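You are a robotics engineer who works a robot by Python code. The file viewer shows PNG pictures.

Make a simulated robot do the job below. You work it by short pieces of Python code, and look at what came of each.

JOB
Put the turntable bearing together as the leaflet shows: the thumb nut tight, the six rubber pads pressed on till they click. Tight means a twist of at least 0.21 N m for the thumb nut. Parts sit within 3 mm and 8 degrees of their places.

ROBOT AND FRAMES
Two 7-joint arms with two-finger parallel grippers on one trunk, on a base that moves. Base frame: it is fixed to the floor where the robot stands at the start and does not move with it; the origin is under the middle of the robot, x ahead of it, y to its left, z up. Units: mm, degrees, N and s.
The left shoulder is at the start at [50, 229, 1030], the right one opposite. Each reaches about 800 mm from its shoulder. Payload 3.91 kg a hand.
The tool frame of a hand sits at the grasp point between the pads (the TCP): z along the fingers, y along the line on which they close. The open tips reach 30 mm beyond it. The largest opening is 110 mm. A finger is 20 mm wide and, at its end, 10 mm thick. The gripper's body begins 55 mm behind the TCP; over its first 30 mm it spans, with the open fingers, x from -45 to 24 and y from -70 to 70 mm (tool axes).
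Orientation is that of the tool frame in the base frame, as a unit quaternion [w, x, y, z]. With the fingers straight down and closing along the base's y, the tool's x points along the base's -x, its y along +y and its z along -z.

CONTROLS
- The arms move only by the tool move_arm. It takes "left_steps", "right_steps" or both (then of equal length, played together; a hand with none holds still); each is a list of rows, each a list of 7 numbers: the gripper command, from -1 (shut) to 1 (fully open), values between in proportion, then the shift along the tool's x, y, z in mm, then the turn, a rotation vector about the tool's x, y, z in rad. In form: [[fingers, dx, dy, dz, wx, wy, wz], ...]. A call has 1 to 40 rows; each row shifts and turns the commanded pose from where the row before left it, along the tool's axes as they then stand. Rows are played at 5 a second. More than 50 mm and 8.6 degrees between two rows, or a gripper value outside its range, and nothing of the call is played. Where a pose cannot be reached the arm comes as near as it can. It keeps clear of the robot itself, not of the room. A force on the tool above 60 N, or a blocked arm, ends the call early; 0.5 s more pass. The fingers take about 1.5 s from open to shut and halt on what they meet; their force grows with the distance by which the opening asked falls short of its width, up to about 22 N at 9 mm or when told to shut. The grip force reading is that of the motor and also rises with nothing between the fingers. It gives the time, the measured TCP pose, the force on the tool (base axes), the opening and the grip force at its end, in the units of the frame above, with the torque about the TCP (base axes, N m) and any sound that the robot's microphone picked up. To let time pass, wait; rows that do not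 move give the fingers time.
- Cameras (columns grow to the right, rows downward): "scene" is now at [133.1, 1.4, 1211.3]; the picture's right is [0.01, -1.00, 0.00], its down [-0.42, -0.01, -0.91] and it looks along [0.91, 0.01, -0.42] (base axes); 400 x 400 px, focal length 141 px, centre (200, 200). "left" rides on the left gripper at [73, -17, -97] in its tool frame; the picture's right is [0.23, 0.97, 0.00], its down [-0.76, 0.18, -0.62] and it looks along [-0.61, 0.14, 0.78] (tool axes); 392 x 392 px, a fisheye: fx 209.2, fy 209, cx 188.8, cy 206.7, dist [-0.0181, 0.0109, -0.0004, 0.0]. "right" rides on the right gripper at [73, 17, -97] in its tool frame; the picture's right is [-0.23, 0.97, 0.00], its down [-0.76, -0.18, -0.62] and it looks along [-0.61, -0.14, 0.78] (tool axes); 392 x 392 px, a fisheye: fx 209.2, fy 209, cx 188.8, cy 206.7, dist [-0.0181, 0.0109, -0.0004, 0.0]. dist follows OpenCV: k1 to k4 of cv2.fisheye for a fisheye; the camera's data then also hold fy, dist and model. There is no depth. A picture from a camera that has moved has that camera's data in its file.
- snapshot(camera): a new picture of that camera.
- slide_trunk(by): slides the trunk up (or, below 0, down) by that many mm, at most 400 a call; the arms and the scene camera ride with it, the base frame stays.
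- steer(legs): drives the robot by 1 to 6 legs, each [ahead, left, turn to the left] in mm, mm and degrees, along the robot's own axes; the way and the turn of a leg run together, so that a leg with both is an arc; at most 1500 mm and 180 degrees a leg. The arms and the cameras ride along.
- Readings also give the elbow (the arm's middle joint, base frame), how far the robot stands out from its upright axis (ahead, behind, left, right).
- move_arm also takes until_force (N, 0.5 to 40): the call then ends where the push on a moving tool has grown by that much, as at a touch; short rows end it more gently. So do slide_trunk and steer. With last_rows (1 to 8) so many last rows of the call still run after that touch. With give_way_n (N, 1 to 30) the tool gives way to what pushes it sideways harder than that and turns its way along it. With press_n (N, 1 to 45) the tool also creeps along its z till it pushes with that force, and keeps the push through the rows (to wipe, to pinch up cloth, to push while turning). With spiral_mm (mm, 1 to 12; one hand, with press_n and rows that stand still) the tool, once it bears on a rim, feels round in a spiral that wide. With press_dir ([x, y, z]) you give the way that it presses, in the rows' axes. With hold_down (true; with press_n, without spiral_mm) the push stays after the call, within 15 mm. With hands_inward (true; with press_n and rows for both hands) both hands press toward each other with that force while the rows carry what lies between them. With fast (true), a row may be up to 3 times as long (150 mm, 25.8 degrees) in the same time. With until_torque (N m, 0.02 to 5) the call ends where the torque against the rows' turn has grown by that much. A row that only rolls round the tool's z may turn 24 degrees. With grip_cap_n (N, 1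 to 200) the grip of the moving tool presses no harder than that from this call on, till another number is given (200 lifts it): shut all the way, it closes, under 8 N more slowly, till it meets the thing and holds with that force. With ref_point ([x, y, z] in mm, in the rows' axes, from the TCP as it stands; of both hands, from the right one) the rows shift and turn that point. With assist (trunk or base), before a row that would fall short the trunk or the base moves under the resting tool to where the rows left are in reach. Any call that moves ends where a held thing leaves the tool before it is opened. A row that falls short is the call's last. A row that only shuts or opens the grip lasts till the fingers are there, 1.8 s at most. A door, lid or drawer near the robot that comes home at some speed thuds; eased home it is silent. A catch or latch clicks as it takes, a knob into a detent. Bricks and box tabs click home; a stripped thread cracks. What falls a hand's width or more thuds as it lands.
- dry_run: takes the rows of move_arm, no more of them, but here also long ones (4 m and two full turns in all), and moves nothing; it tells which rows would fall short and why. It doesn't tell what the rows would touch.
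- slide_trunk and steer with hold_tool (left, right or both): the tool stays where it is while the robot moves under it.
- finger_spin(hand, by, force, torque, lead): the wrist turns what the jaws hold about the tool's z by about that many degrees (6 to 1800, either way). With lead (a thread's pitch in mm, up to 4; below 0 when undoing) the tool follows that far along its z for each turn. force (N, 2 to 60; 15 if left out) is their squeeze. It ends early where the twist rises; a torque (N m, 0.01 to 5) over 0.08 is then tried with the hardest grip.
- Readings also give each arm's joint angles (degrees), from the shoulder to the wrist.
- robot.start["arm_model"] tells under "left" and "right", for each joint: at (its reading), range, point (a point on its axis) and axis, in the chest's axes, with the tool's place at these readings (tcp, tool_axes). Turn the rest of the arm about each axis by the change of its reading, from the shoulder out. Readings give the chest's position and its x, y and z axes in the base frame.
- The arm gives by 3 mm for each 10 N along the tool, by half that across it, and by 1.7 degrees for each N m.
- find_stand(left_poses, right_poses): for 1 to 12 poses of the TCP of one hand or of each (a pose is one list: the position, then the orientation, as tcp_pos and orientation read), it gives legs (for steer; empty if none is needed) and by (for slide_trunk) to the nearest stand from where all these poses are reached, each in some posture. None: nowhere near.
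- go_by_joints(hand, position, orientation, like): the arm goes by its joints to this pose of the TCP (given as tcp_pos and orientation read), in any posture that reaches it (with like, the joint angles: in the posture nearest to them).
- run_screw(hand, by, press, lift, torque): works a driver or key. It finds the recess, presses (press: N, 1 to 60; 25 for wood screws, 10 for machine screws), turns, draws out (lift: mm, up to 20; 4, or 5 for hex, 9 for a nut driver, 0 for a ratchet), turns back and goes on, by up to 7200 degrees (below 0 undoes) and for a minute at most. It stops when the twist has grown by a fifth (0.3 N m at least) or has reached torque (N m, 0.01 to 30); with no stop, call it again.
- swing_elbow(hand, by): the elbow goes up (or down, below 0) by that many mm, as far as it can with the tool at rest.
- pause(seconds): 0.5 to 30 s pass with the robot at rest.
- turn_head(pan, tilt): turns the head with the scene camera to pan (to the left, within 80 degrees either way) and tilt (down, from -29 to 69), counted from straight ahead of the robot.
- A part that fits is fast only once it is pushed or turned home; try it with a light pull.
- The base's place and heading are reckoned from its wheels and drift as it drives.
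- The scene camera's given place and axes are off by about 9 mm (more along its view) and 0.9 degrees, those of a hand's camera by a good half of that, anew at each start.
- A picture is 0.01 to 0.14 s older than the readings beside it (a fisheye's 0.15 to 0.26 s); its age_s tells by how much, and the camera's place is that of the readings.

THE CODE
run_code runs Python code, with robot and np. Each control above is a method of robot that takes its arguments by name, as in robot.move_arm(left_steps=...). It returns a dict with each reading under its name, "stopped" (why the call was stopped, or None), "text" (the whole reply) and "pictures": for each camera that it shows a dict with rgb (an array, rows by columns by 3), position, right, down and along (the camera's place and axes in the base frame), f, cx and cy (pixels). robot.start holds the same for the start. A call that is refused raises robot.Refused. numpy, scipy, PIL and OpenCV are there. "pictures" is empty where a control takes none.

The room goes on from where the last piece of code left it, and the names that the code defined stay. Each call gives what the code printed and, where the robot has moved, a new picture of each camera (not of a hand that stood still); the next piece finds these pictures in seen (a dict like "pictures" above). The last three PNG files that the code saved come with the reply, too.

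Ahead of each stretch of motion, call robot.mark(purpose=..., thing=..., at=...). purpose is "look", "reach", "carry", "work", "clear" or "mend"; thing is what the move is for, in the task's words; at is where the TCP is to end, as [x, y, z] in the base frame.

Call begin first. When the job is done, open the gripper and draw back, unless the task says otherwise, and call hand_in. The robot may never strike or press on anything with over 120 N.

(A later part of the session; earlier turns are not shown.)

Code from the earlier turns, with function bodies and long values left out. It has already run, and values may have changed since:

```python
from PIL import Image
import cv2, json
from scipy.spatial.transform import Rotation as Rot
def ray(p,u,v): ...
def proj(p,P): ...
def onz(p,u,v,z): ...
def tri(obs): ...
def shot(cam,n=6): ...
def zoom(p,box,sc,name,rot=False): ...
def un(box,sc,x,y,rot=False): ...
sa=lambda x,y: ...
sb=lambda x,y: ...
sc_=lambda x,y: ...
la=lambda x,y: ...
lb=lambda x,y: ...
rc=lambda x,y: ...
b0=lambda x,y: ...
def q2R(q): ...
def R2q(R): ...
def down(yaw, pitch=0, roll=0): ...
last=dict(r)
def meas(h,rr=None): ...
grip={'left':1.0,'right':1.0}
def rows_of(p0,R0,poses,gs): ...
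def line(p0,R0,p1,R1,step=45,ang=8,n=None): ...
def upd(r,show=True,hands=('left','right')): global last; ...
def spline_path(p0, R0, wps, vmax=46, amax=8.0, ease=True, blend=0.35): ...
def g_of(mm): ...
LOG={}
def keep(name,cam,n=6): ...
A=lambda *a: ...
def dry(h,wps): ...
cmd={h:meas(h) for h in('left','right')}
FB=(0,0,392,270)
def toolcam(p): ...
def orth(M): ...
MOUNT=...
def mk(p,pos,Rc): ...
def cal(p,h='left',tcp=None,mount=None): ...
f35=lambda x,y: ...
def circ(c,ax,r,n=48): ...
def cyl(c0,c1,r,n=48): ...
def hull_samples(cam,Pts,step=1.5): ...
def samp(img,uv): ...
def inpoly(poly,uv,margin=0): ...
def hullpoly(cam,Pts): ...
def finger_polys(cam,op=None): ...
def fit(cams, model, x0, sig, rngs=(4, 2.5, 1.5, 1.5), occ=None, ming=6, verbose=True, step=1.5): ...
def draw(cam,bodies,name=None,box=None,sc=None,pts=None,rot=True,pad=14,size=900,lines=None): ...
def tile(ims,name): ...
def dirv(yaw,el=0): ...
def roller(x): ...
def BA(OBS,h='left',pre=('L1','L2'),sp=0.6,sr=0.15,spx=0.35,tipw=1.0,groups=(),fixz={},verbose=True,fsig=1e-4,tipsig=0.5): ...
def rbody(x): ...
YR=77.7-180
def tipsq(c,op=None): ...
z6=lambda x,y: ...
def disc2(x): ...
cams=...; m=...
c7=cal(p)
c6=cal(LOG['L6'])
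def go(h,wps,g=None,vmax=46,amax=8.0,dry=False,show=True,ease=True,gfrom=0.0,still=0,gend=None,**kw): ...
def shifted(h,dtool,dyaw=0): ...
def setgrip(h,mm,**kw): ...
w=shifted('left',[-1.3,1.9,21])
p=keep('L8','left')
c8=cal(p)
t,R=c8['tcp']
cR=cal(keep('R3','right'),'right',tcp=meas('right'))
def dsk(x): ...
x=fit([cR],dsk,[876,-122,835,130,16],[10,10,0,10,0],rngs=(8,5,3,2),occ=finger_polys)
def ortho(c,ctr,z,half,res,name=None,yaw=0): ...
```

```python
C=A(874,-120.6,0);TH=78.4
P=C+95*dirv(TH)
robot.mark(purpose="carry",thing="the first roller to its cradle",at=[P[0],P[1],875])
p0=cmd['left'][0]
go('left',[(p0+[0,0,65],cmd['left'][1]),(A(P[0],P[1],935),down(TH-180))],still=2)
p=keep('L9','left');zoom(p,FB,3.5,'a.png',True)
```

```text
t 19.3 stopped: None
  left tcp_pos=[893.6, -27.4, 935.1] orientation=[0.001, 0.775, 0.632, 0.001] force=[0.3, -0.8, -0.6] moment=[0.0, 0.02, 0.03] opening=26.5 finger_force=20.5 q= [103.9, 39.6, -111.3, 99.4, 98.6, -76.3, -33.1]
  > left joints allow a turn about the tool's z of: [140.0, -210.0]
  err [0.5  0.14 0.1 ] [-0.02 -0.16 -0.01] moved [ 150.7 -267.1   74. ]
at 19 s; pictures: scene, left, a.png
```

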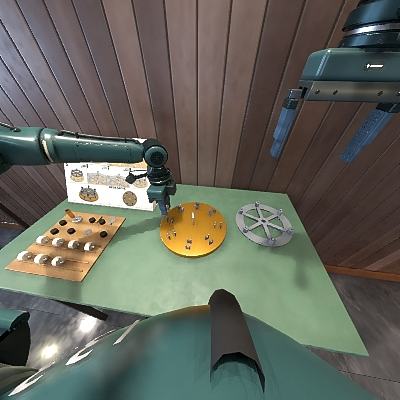

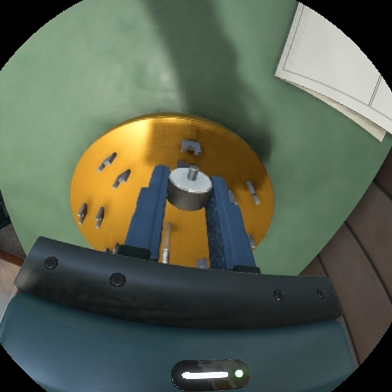

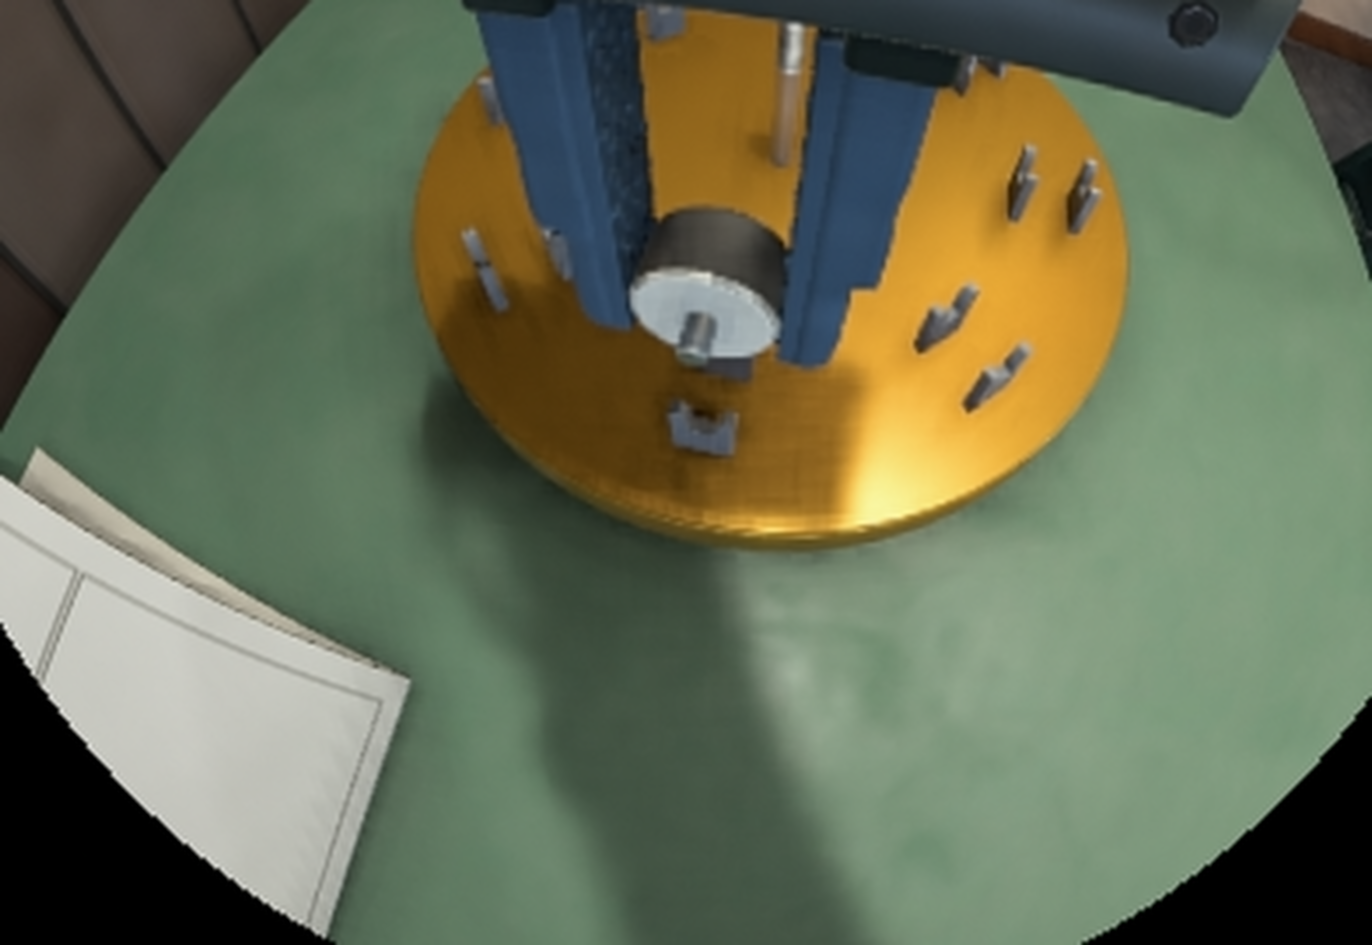

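```python
c9=cal(keep('L9','left',12))
def box3(c,ex,ey,hx,hy,z0,z1):
    return np.array([A(c[0],c[1],z)+sx*hx*ex+sy*hy*ey for sx in(-1,1) for sy in(-1,1) for z in(z0,z1)])
def plates(x,ks=range(8)):
    # x: cx,cy,ztop,theta,R,thick, rmid,half gap, plate t, plate w, plate h, post r, post h
    out=[]
    for k in ks:
        er=dirv(x[3]+45*k);et=dirv(x[3]+45*k+90)
        bs=[box3(A(x[0],x[1],0)+(x[6]+s_*x[7])*er,er,et,x[8]/2,x[9]/2,x[2],x[2]+x[10]) for s_ in(-1,1)]
        out+=[(bs[0],[bs[1]]),(bs[1],[bs[0]])]
    return out
def post(x): return [(cyl([x[0],x[1],x[2]],[x[0],x[1],x[2]+x[12]],x[11],16),[])]
def base_model(x): return dsk([x[0],x[1],x[2],x[4],x[5]])+plates(x)+post(x)
DX=A(874,-120.6,835,78.4,130,16,95,11.5,3.5,18,20,4,62)
held=[None]
def occ_l(c):
    o=finger_polys(c);t,R=c['tcp']
    if held[0] is not None: o+=[hullpoly(c,t+R.apply(b)) for b in held[0]]
    return o
held[0]=[cyl([-7.5,0,23],[7.5,0,23],14),cyl([-16,0,23],[16,0,23],3)]
x=fit([c9],lambda x:dsk([x[0],x[1],x[2],x[4],x[5]]),DX,[5,5,5,0,0,3]+[0]*7,rngs=(8,5,3,2),occ=occ_l)
DX=x
draw(c9,base_model(x),'a.png',box=(60,105,285,275),sc=6)
zoom(c9,(90,135,210,200),11,'b.png',True)
```

```text
fit [ 873.93 -127.4   839.63   78.4   130.     19.28   95.     11.5     3.5    18.     20.      4.     62.  ] sd [0.06 0.11 0.15 0.   0.   0.66 0.   0.   0.   0.   0.   0.   0.  ] n 256 med 0.18
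at 19 s; pictures: a.png, b.png
```

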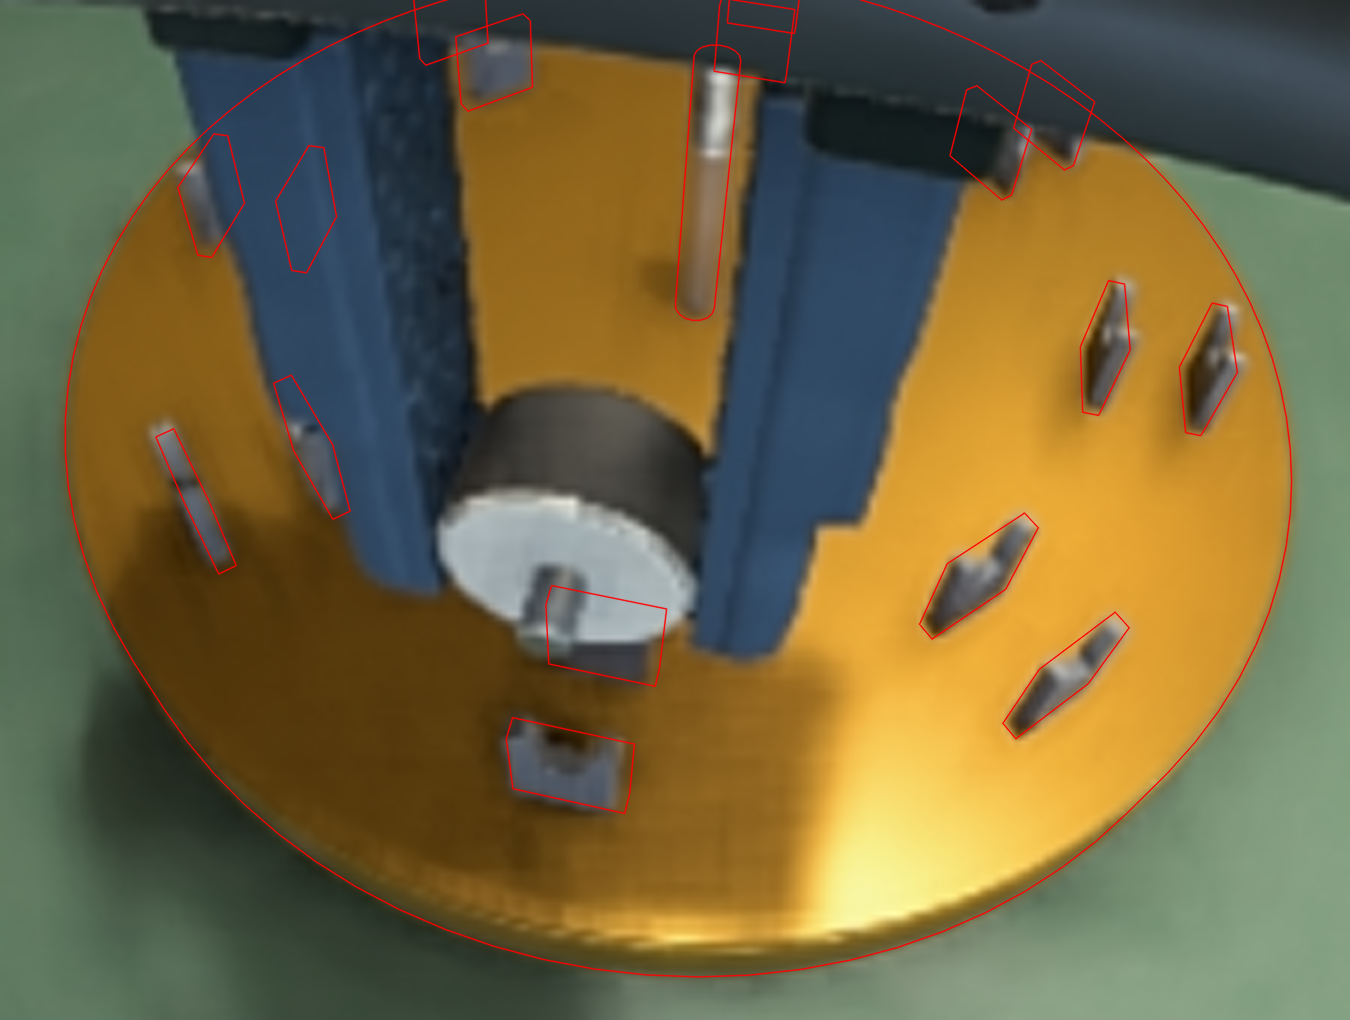

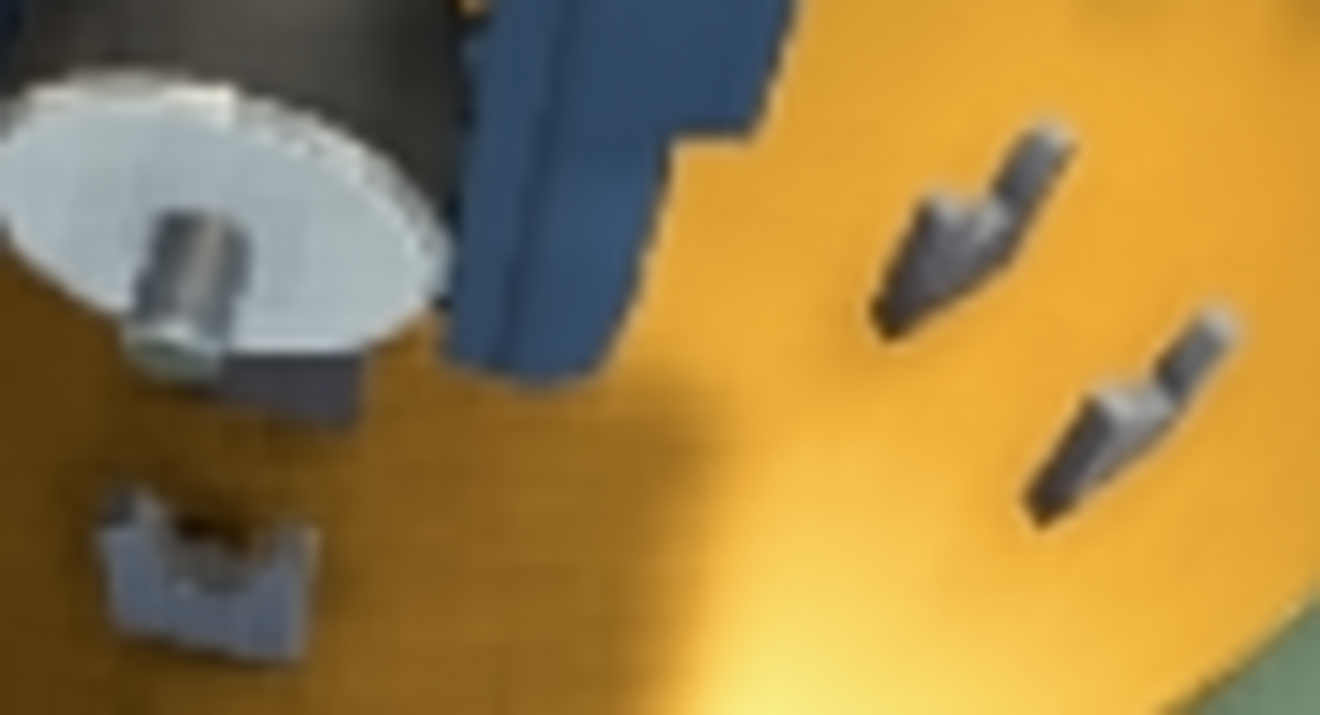

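```python
x=fit([c9],base_model,[873.9,-127.4,839.6,78.4,130,19,95,11.5,3.5,17,22,3,58],[5,5,5,2,0,3,3,2,1,2,4,1,5],rngs=(3,2,1.5,1.5),occ=occ_l)
DX=x
draw(c9,base_model(x),'a.png',box=(60,105,285,275),sc=6)
t,R=c9['tcp']
xr=fit([c9],roller,[*(t+R.apply([0,0,23])),78.4,0,14,14.8,3,32],[3,3,5,3,3,0,0,0.5,2],occ=finger_polys)
print('in tool',R.inv().apply(xr[:3]-t))
```

```text
fit [ 874.03 -127.56  839.93   77.97  130.     20.36   95.58   11.45    3.67   15.97   19.13   -0.03   58.7 ] sd [0.05 0.09 0.12 0.06 0.   0.56 0.08 0.05 0.11 0.19 0.3  0.26 5.06] n 545 med 0.22
fit [894.23 -27.65 910.8   78.31   1.28  14.    14.8    2.87  31.86] sd [0.1  0.57 0.82 0.51 1.14 0.   0.   0.16 0.62] n 57 med 0.08
in tool [-0.12  0.6  24.3 ]
at 19 s; pictures: a.png
```

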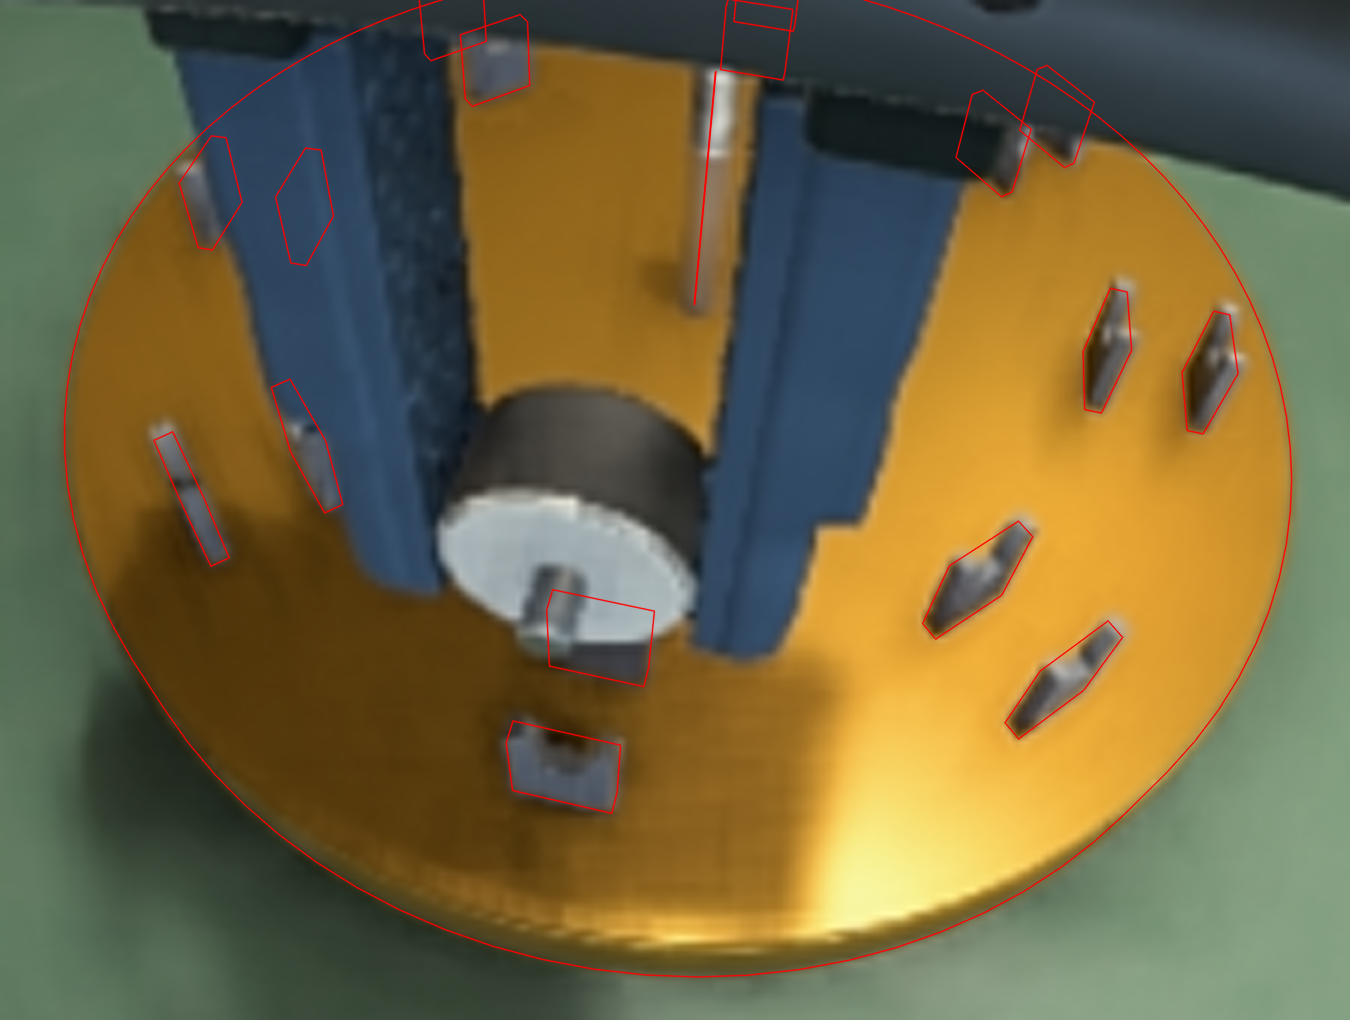

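```python
DX=A(874.03,-127.56,839.93,77.97,130,20,95.6,11.45,3.7,16.2,22,3,58)
def toward(h,Ptarget,ptool,yaw=None,tcp=None):
    # commanded pose that brings the tool point ptool to Ptarget (both as measured from the pose tcp)
    t,R=tcp or meas(h);pc,Rc=cmd[h]
    Rn=R if yaw is None else down(yaw)
    tn=np.array(Ptarget,float)-Rn.apply(ptool)
    return (pc+(tn-t),(Rn*R.inv())*Rc)
def cradle(x,k,z): return A(x[0],x[1],x[2]+z)+x[6]*dirv(x[3]+45*k)
w=toward('left',cradle(DX,0,39),[0.1,0.5,23.6],DX[3]-180);print(w[0])
go('left',[w],vmax=22,still=1)
c10=cal(keep('L10','left',10))
bm=lambda x:dsk([x[0],x[1],x[2],x[4],x[5]])+plates(x)
x=fit([c10],bm,DX,[5,5,5,2]+[0]*9,rngs=(3,2,1.5,1.5),occ=occ_l)
x2=fit([c9,c10],bm,DX,[5,5,5,2,5,3,3,2,1,2,3,0,0],rngs=(3,2,1.5,1.5),occ=occ_l)
draw(c10,base_model(x),'a.png',box=(50,115,290,275),sc=6)
```

```text
[892.95 -34.19 902.43]
t 20.5 stopped: None
  left tcp_pos=[894.1, -34.9, 901.5] orientation=[0.002, 0.777, 0.629, -0.002] force=[1.0, -0.6, 0.1] moment=[0.01, 0.0, 0.05] opening=26.5 finger_force=19.8 q= [99.9, 38.1, -112.1, 98.1, 95.7, -73.0, -32.7]
  > left joints allow a turn about the tool's z of: [140.0, -210.0]
  err [ 1.15 -0.71 -0.93] [-0.34 -0.13  0.01] moved [  0.5  -7.5 -33.6]
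fit [ 873.75 -128.8   838.84   78.    130.     20.     95.6    11.45    3.7    16.2    22.      3.     58.  ] sd [0.04 0.04 0.1  0.04 0.   0.   0.   0.   0.   0.   0.   0.   0.  ] n 524 med 0.21
fit [ 873.04 -135.17  832.46   77.89  135.19   20.1    99.32   11.94    3.7    16.68   20.61    3.     58.  ] sd [0.1  0.83 0.84 0.04 0.63 0.44 0.46 0.07 0.08 0.16 0.27 0.   0.  ] n 1004 med 0.31
at 20 s; pictures: scene, left, a.png
```

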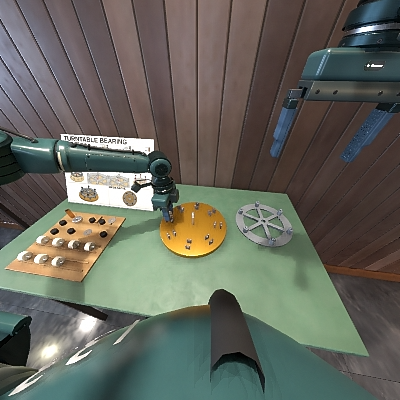

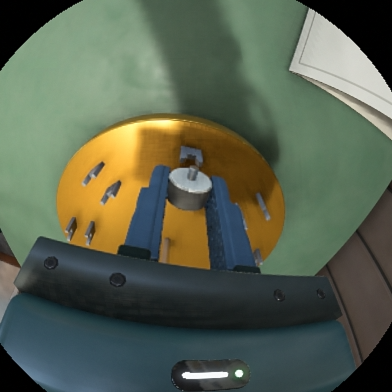

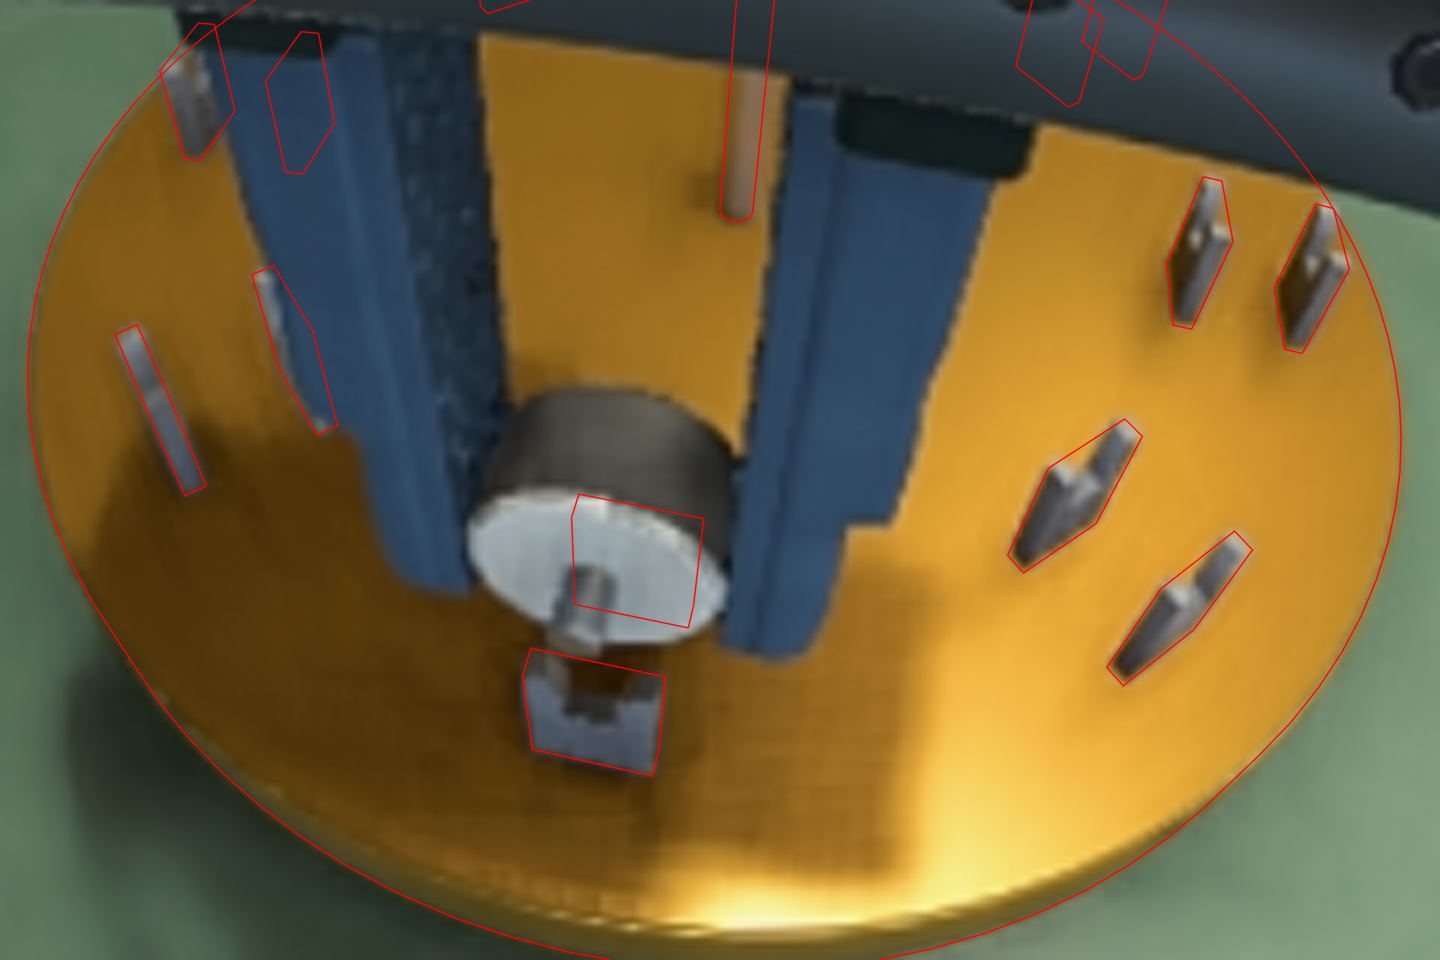

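```python
DX=x.copy()
w1=toward('left',cradle(DX,0,22),[0.1,0.5,23.6],DX[3]-180)
w2=toward('left',cradle(DX,0,15.5),[0.1,0.5,23.6],DX[3]-180)
def goposes(h,ps,gs=None,show=True,**kw):
    p0,R0=cmd[h];gs=gs or [grip[h]]*len(ps);pb=meas(h)[0]
    r=robot.move_arm(**{h+'_steps':rows_of(p0,R0,ps,gs)},**kw);upd(r,show,(h,));grip[h]=gs[-1]
    cmd[h]=ps[-1];pm,Rm=meas(h)
    if show: print('  err',pm-cmd[h][0],np.degrees((Rm*cmd[h][1].inv()).as_rotvec()),'moved',pm-pb)
    if r['stopped']: cmd[h]=(pm,Rm)
    return r
goposes('left',line(*cmd['left'],*w1,n=4)+line(*w1,*w2,n=3),until_force=5)
c11=cal(keep('L11','left',10))
x=fit([c11],bm,DX,[5,5,5,2]+[0]*9,rngs=(3,2,1.5,1.5),occ=occ_l)
t,R=c11['tcp'];pr=t+R.apply([0.1,0.5,23.6]);print('roller rel. cradle',Rot.from_euler('z',-x[3],degrees=True).apply(pr-cradle(x,0,0)))
draw(c11,base_model(x)+roller(A(*pr,78,0,14,14.8,3,32)),'a.png',box=(150,135,230,220),sc=11)
zoom(c11,(150,135,230,220),11,'b.png',True)
```

```text
t 22.2 stopped: None
  left tcp_pos=[892.0, -35.7, 878.5] orientation=[-0.003, 0.777, 0.629, 0.002] force=[0.6, -0.2, 0.4] moment=[-0.03, 0.02, 0.02] opening=26.5 finger_force=19.8 q= [97.3, 37.2, -112.9, 97.4, 93.5, -71.3, -31.9]
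  > left joints allow a turn about the tool's z of: [140.0, -200.0]
  err [ 0.04 -1.12 -0.37] [ 0.07 -0.09 -0.01] moved [ -2.1  -0.8 -23. ]
fit [ 872.74 -127.41  837.87   77.86  130.     20.     95.6    11.45    3.7    16.2    22.      3.     58.  ] sd [0.04 0.03 0.09 0.04 0.   0.   0.   0.   0.   0.   0.   0.   0.  ] n 494 med 0.21
roller rel. cradle [-1.62  0.02 17.03]
at 22 s; pictures: scene, left, a.png, b.png
```

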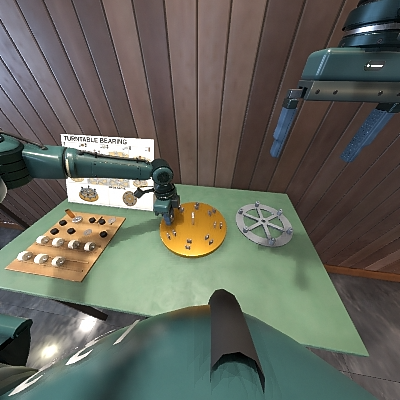

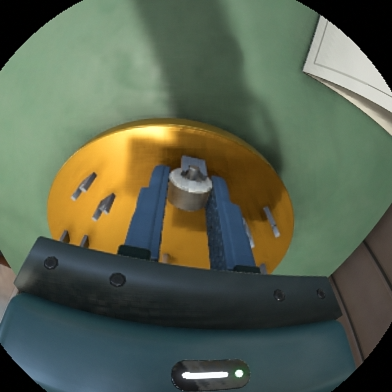

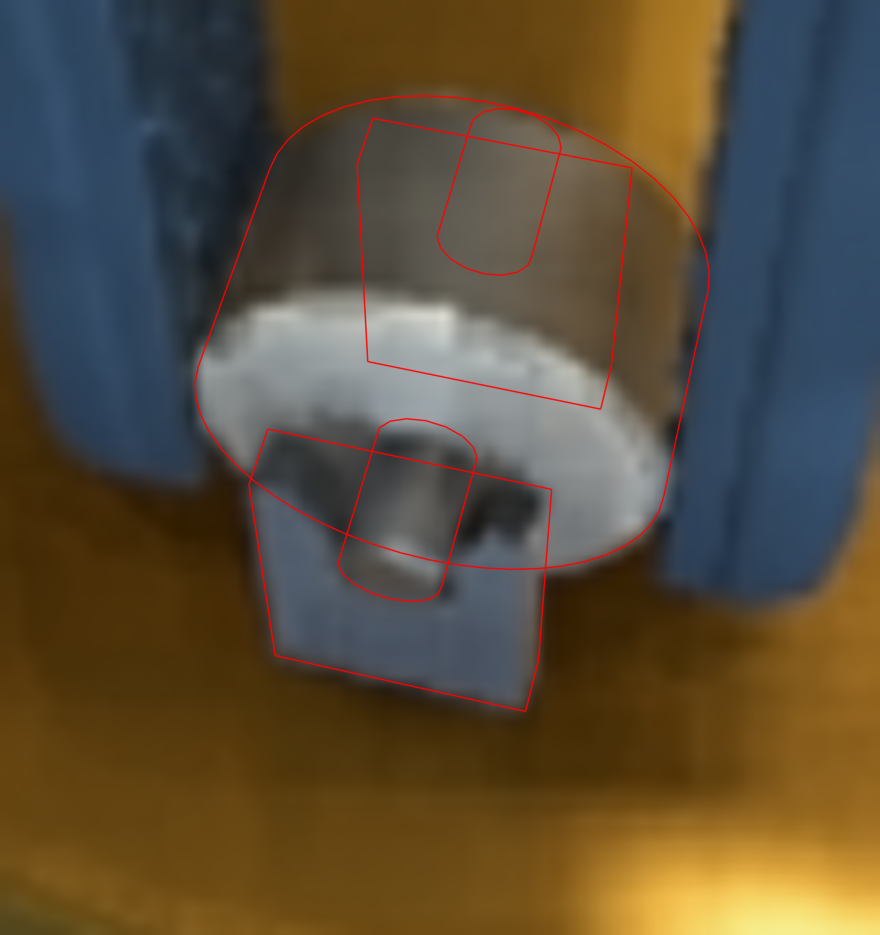

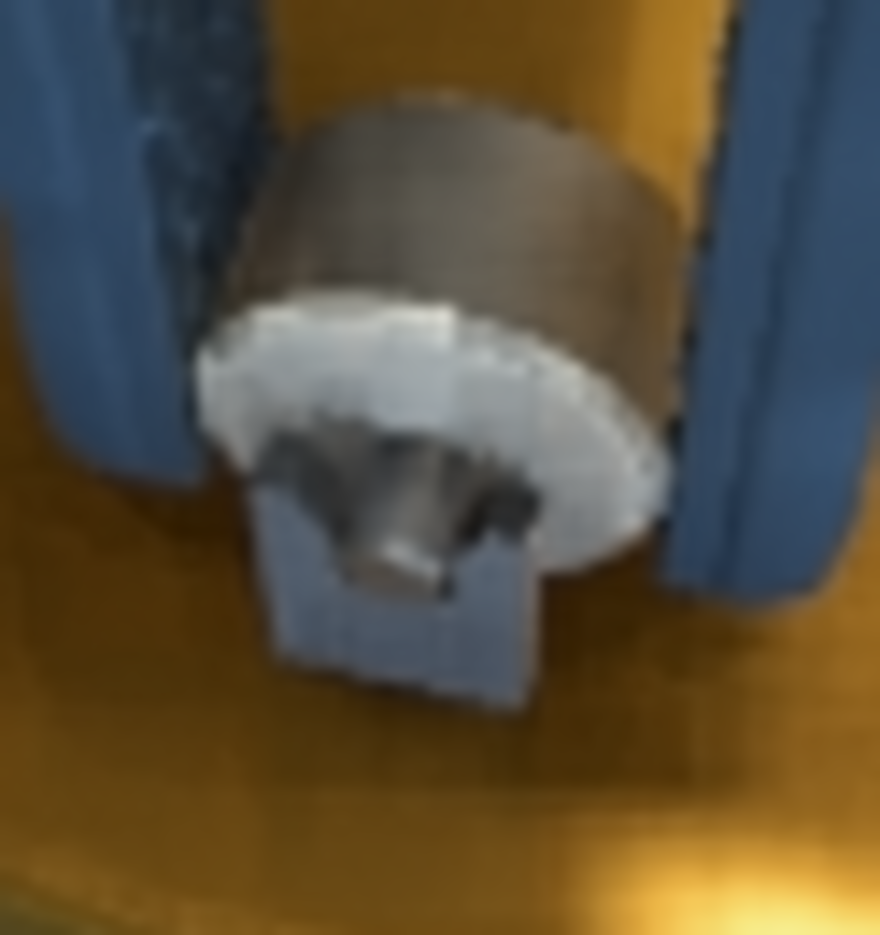

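```python
c8=cal(LOG['L8']);c7=cal(LOG['L7'])
RP={1:A(755.9,300.5,837.5),2:A(802.7,227.9,837.5),3:A(814.9,287.3,837.5),4:A(827.5,346.5,837.5),5:A(768,360,837.5),6:A(780,419,837.5),7:A(840,405.5,837.5)}
for i in RP:
    for nm,c in(('L4',cams['L4']),('L7',c7),('L8',c8)):
        uv=proj(c,RP[i])
        if uv.min()<8 or np.hypot(*(uv-[189,207]))>212: continue
        x=fit([c],rbody,[*RP[i],77.7,0,14,14.8,3,32],[4,4,0,3,0,0,0,0,0],occ=lambda c:finger_polys(c) if nm!='L4' else [],verbose=False);print(i,nm,x[:4])
tile([draw(c,sum([roller(A(*RP[i],77.7,0,14,14.8,3,32)) for i in RP],[]),size=700) for c in(cams['L4'],c7)],'a.png')
```

```text
1 L4 [755.48 300.79 837.5   78.12]
1 L7 [756.28 299.98 837.5   77.73]
1 L8 [756.16 299.4  837.5   78.14]
2 L4 [801.73 228.19 837.5   78.39]
2 L7 [802.51 228.2  837.5   78.37]
2 L8 [802.67 226.96 837.5   78.32]
3 L4 [814.92 287.72 837.5   76.8 ]
3 L7 [815.38 287.06 837.5   78.24]
3 L8 [815.68 286.06 837.5   78.95]
4 L4 [827.7  346.69 837.5   76.08]
4 L7 [828.22 346.13 837.5   77.02]
5 L7 [769.03 358.8  837.5   76.65]
at 22 s; pictures: a.png
```

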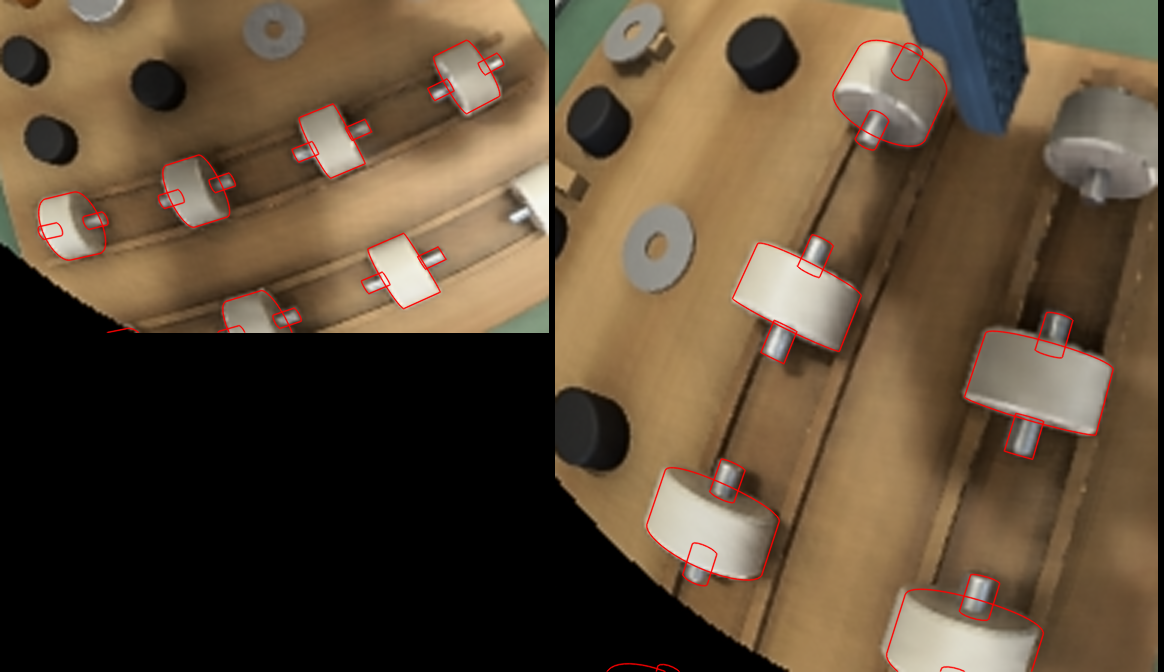

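```python
RP.update({1:A(756,300.1,837.5),2:A(802.4,227.8,837.5),3:A(815.3,287,837.5),4:A(828,346.4,837.5),5:A(768.8,359,837.5),6:A(781,418,837.5),7:A(840.5,405.5,837.5)})
GO=g_of(44)
pc,Rc=cmd['left'];w=(pc+1.0*dirv(78)+[0,0,-0.8],Rc)
goposes('left',[w,w],gs=[grip['left'],GO])
robot.mark(purpose="clear",thing="the first roller",at=list(w[0]+[0,0,55]))
go('left',[(w[0]+[0,0,55],Rc)],vmax=35,still=1)
c12=cal(keep('L12','left',10))
x=fit([c12],bm,DX,[5,5,5,2]+[0]*9,rngs=(3,2,1.5,1.5),occ=lambda c:finger_polys(c)+[hullpoly(c,rbody(A(*cradle(DX,0,16),78,0,15,16,3,32))[0][0])])
xr=fit([c12],roller,[*cradle(x,0,16),x[3],0,14,14.8,3,32],[3,3,3,3,3,0,0,0,0],occ=finger_polys)
print('roller rel. cradle',Rot.from_euler('z',-x[3],degrees=True).apply(xr[:3]-cradle(x,0,0)))
draw(c12,base_model(x)+roller(xr),'a.png',box=(150,120,230,205),sc=11)
```

```text
t 22.9 stopped: None
  left tcp_pos=[893.5, -32.8, 876.3] orientation=[-0.003, 0.777, 0.629, 0.002] force=[0.1, 0.1, 0.4] moment=[0.03, 0.01, 0.0] opening=43.9 finger_force=0.0 q= [97.2, 37.4, -113.0, 97.4, 93.4, -71.2, -32.0]
  > left joints allow a turn about the tool's z of: [140.0, -200.0]
  err [ 1.33  0.8  -1.77] [ 0.07 -0.09 -0.01] moved [ 1.5  2.9 -2.2]
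t 23.9 stopped: None
  left tcp_pos=[891.4, -33.4, 933.4] orientation=[-0.003, 0.777, 0.629, 0.002] force=[0.9, 0.4, 0.3] moment=[0.0, 0.0, 0.02] opening=43.9 finger_force=0.0 q= [103.7, 38.6, -110.9, 99.2, 98.7, -76.7, -32.7]
  > left joints allow a turn about the tool's z of: [140.0, -210.0]
  err [-0.77  0.2   0.33] [ 0.07 -0.09 -0.01] moved [-2.1 -0.6 57.1]
fit [ 872.76 -126.75  841.89   77.85  130.     20.     95.6    11.45    3.7    16.2    22.      3.     58.  ] sd [0.05 0.04 0.12 0.06 0.   0.   0.   0.   0.   0.   0.   0.   0.  ] n 446 med 0.21
fit [892.67 -33.49 857.3   76.84   0.77  14.    14.8    3.    32.  ] sd [0.08 0.37 0.81 0.69 0.98 0.   0.   0.   0.  ] n 70 med 0.18
roller rel. cradle [-0.23  0.15 15.4 ]
at 24 s; pictures: scene, left, a.png
```

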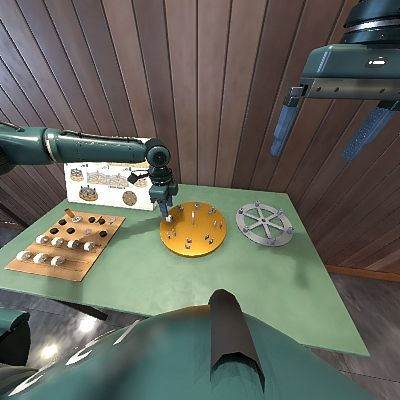

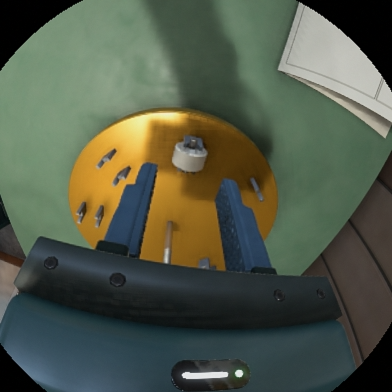

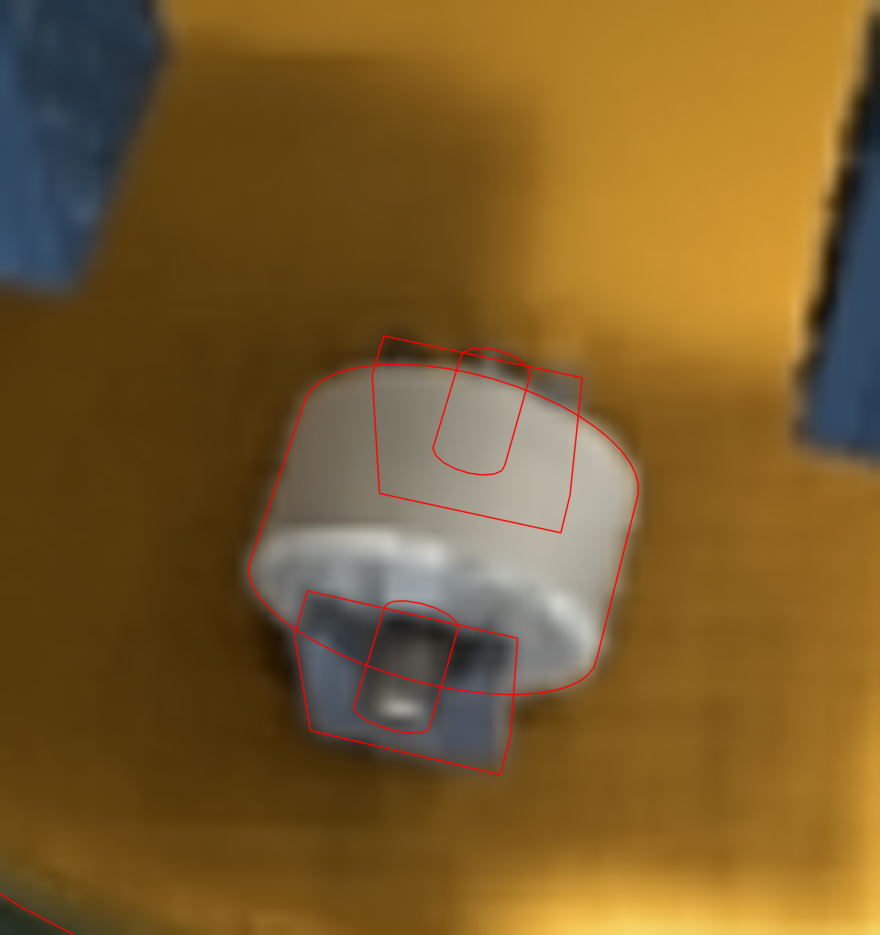

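```python
def spline_path(p0,R0,wps,vmax=46,amax=8.0,ease=True,blend=0.4):
    P=[np.array(p0,float)]+[np.array(w[0],float) for w in wps];Rs=[R0]+[w[1] for w in wps]
    K=len(wps);seg=[]
    for i in range(K):
        w=(Rs[i].inv()*Rs[i+1]).as_rotvec();v=wps[i][2] if len(wps[i])>2 else vmax
        seg.append((P[i+1]-P[i],w,max(np.linalg.norm(P[i+1]-P[i])/v,np.degrees(np.linalg.norm(w))/amax,1e-6)))
    T=np.cumsum([0]+[s_[2] for s_ in seg]);tot=T[-1]
    def at(t):
        i=int(np.clip(np.searchsorted(T,t,side='right')-1,0,K-1));f=(t-T[i])/seg[i][2]
        return P[i]+seg[i][0]*f,Rs[i]*Rot.from_rotvec(seg[i][1]*f)
    def at_s(t):
        p,R=at(t)
        for i in range(1,K):
            hw=min(blend*min(seg[i-1][2],seg[i][2]),1.5)
            if abs(t-T[i])<hw:
                u=(t-T[i]+hw)/(2*hw);a=at(T[i]-hw)[0];b=at(T[i]+hw)[0]
                p=(1-u)**2*a+2*u*(1-u)*P[i]+u*u*b
        return p,R
    if ease and tot>0.6:
        n=int(np.ceil(tot+1.05));v=np.ones(n);v[0]=.55;v[-1]=.4
    else: v=np.ones(int(max(1,np.ceil(tot))))
    ts=np.cumsum(v)/v.sum()*tot
    return [at_s(t) for t in ts[:-1]]+[(P[-1],Rs[-1])]
DW=A(873.3,-127.6,839.6,77.9,130,20,95.6,11.45,3.7,16.2,22,3,58)   # disc, mean of four views
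placed=[0]
YK={0:-102.1,1:-57.1,2:-12.1,3:-147.1,4:-102.1,5:-57.1,6:-12.1,7:-147.1}
def fetch_roller(i,k,n,up=None):
    P=RP[i];Rg=down(YR);tg=P+[0,0,23.5]
    robot.mark(purpose="reach",thing="roller %d of 8"%n,at=list(tg))
    w=[] if up is None else [(A(*cmd['left'][0][:2],up),cmd['left'][1],35)]
    go('left',w+[(A(P[0],P[1],925),Rg),(tg,Rg,22)],g=GO,gend=g_of(18))
    if last['stopped'] or not 24.5<last['left_opening']<28.5: raise RuntimeError('grip')
    c=cal(keep('pick%d'%i,'left',4))
    for j in RP:
        if j==i or j in taken: continue
        uv=proj(c,RP[j])
        if uv.min()<15 or np.hypot(*(uv-[189,207]))>200: continue
        x=fit([c],rbody,[*RP[j],77.7,0,14,14.8,3,32],[4,4,0,3,0,0,0,0,0],occ=finger_polys,verbose=False);print('  see',j,x[:4],x[:2]-RP[j][:2])
    taken.append(i)
    Q=cradle(DW,k,0);Rp=down(YK[k]);zc=950 if k in(4,5,6) else 930
    robot.mark(purpose="carry",thing="roller %d of 8 to its cradle"%n,at=[Q[0],Q[1],879])
    go('left',[(A(tg[0],tg[1],zc-5),Rg,35),(A(Q[0],Q[1],zc+5),Rp),(A(Q[0],Q[1],903),Rp,20)],still=1)
    return look_cradle(k)
def rol_at(x,k): return A(*cradle(x,k,15.8),x[3]+45*k,0,14,14.8,3,32)
def look_cradle(k,name='a.png'):
    global DX,PT,CK
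    c=cal(keep('cr%d'%k,'left',8));t,R=c['tcp'];ytool=np.degrees(np.arctan2(*R.apply([1,0,0])[1::-1]))
    xr=fit([c],roller,[*(t+R.apply([0,0.5,23.6])),ytool,0,14,14.8,3,32],[3,1,3,2,3,0,0,0,0],occ=finger_polys,verbose=False)
    PT=R.inv().apply(xr[:3]-t);print('held at',PT,'yaw',round(xr[3]-ytool,1),'el',round(xr[4],1))
    held[0]=[R.inv().apply(b[0]-t) for b in roller(xr)]
    oc=lambda c:occ_l(c)+[hullpoly(c,rbody(rol_at(DW,j))[0][0]) for j in placed]
    DX=fit([c],bm,DW,[5,5,5,2]+[0]*9,rngs=(4,3,2,1.5,1.5),occ=oc,verbose=False);print('disc',DX[:4])
    print('roller rel. cradle',Rot.from_euler('z',-DX[3]-45*k,degrees=True).apply(xr[:3]-cradle(DX,k,0)),'yaw',round((xr[3]-DX[3]-45*k+90)%180-90,1))
    draw(c,base_model(DX)+roller(xr)+sum([roller(rol_at(DX,j)) for j in placed],[]),name,box=(50,10,330,270),sc=4)
    CK=c;return xr
taken=[0]
xr=fetch_roller(2,1,2)
```

```text
t 27.0 stopped: None
  left tcp_pos=[801.0, 226.7, 859.7] orientation=[-0.001, 0.78, 0.626, -0.001] force=[-3.2, -0.2, 0.1] moment=[0.02, 0.09, 0.02] opening=28.8 finger_force=21.7 q= [101.3, 89.2, -119.6, 118.5, 81.2, -74.1, -60.4]
  > left joints allow a turn about the tool's z of: [110.0, -230.0]
  err [-1.4 -1.1 -1.3] [ 0.02  0.16 -0.2 ] moved [-90.4 260.1 -73.7]
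Traceback (most recent call last):
  File "code36", line 58, in <module>
    xr=fetch_roller(2,1,2)
  File "code36", line 33, in fetch_roller
    if last['stopped'] or not 24.5<last['left_opening']<28.5: raise RuntimeError('grip')
                                                              ^^^^^^^^^^^^^^^^^^^^^^^^^^
RuntimeError: grip
at 27 s; pictures: scene, left
```

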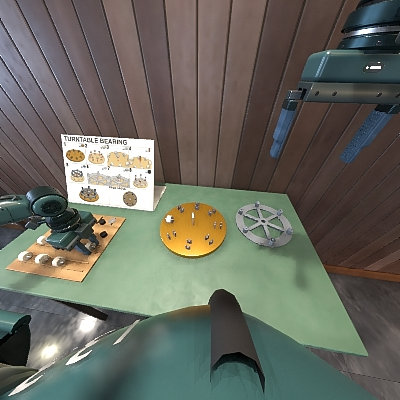

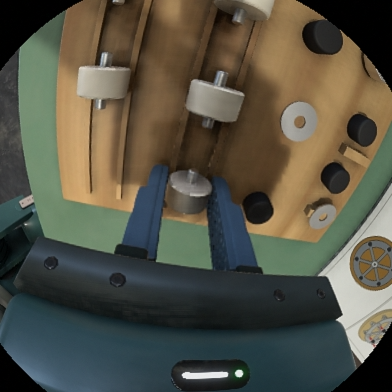

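```python
c=cal(keep('pick2','left',8));t,R=c['tcp']
xr=fit([c],roller,[*(t+R.apply([0,0.5,23.6])),77.7,0,14,14.8,3,32],[3,3,4,2,3,0,0,0,0],occ=finger_polys)
print(R.inv().apply(xr[:3]-t))
for j in(1,3):
    x=fit([c],rbody,[*RP[j],77.7,0,14,14.8,3,32],[4,4,4,3,0,0,0,0,0],occ=finger_polys)
    x=fit([cal(LOG['L8'])],rbody,[*RP[j],77.7,0,14,14.8,3,32],[4,4,4,3,0,0,0,0,0],occ=finger_polys)
tile([draw(c,roller(xr),box=(145,140,245,225),sc=7,lines=tipsq(c)),draw(cal(LOG['L8']),[],box=(145,140,245,225),sc=7)],'a.png')
```

```text
fit [801.26 225.51 837.59  77.81   0.73  14.    14.8    3.    32.  ] sd [0.12 0.39 0.58 0.65 0.91 0.   0.   0.   0.  ] n 57 med 0.2
[-1.1   0.58 22.11]
fit [755.39 298.34 839.62  77.09   0.    14.    14.8    3.    32.  ] sd [0.15 0.07 0.33 0.35 0.   0.   0.   0.   0.  ] n 92 med 0.29
fit [755.93 299.73 839.43  78.1    0.    14.    14.8    3.    32.  ] sd [0.06 0.06 0.28 0.26 0.   0.   0.   0.   0.  ] n 95 med 0.19
fit [813.98 285.73 840.17  78.15   0.    14.    14.8    3.    32.  ] sd [0.06 0.08 0.3  0.31 0.   0.   0.   0.   0.  ] n 97 med 0.29
fit [814.69 286.53 839.    78.35   0.    14.    14.8    3.    32.  ] sd [0.28 0.14 0.41 0.4  0.   0.   0.   0.   0.  ] n 80 med 0.28
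at 27 s; pictures: a.png
```

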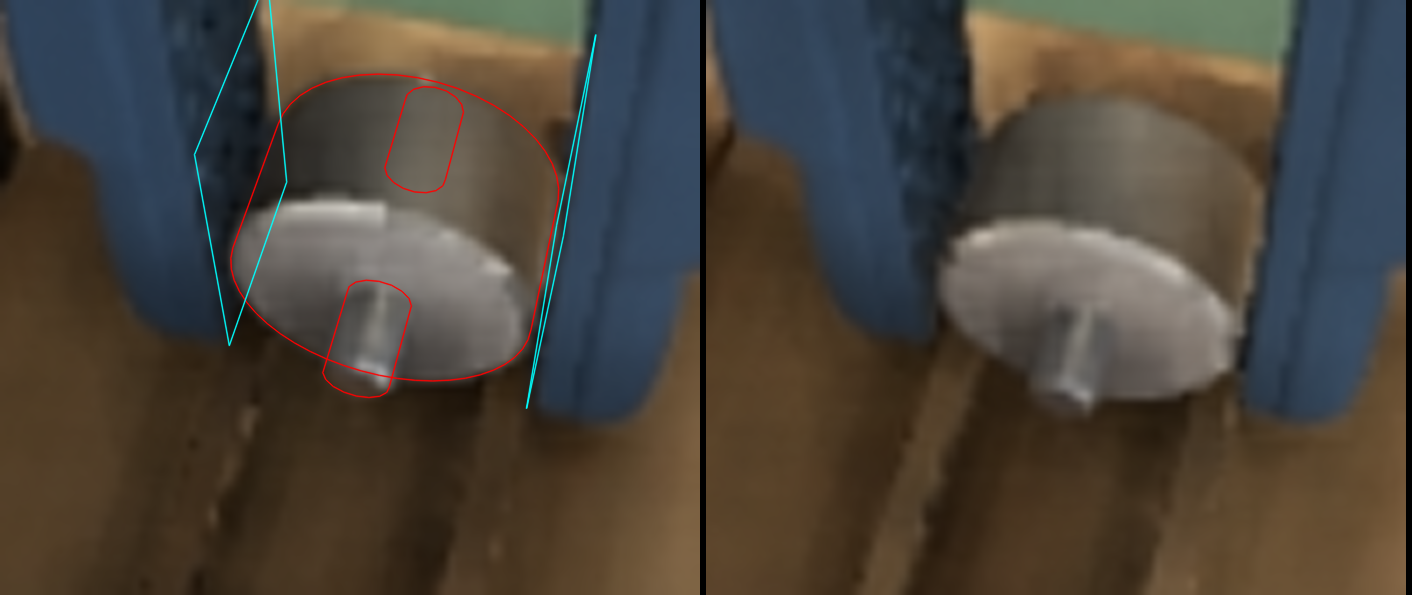

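```python
robot.mark(purpose="mend",thing="roller 2 of 8",at=[802,227,864])
pc,Rc=cmd['left'];w=(pc+[0.3,-0.8,3.0],Rc)
goposes('left',[(pc,Rc),w,w],gs=[g_of(36),g_of(36),g_of(18)])
c=cal(keep('pick2','left',8));t,R=c['tcp']
xr=fit([c],roller,[*(t+R.apply([0,0.5,25])),77.7,0,14,14.8,3,32],[3,3,4,2,3,0,0,0,0],occ=finger_polys)
print(R.inv().apply(xr[:3]-t))
```

```text
t 28.2 stopped: None
  left tcp_pos=[801.8, 228.1, 863.3] orientation=[-0.002, 0.78, 0.626, -0.001] force=[-1.9, -0.1, 1.0] moment=[-0.02, 0.04, -0.03] opening=26.9 finger_force=18.9 q= [101.5, 89.1, -119.0, 118.5, 81.7, -74.8, -60.3]
  > left joints allow a turn about the tool's z of: [110.0, -230.0]
  err [-0.9  1.1 -0.7] [ 0.11  0.23 -0.2 ] moved [0.8 1.4 3.6]
fit [802.14 227.51 838.24  78.15   1.14  14.    14.8    3.    32.  ] sd [0.13 0.47 0.71 0.68 0.98 0.   0.   0.   0.  ] n 51 med 0.11
[-0.53  0.57 25.06]
at 28 s; pictures: scene, left
```

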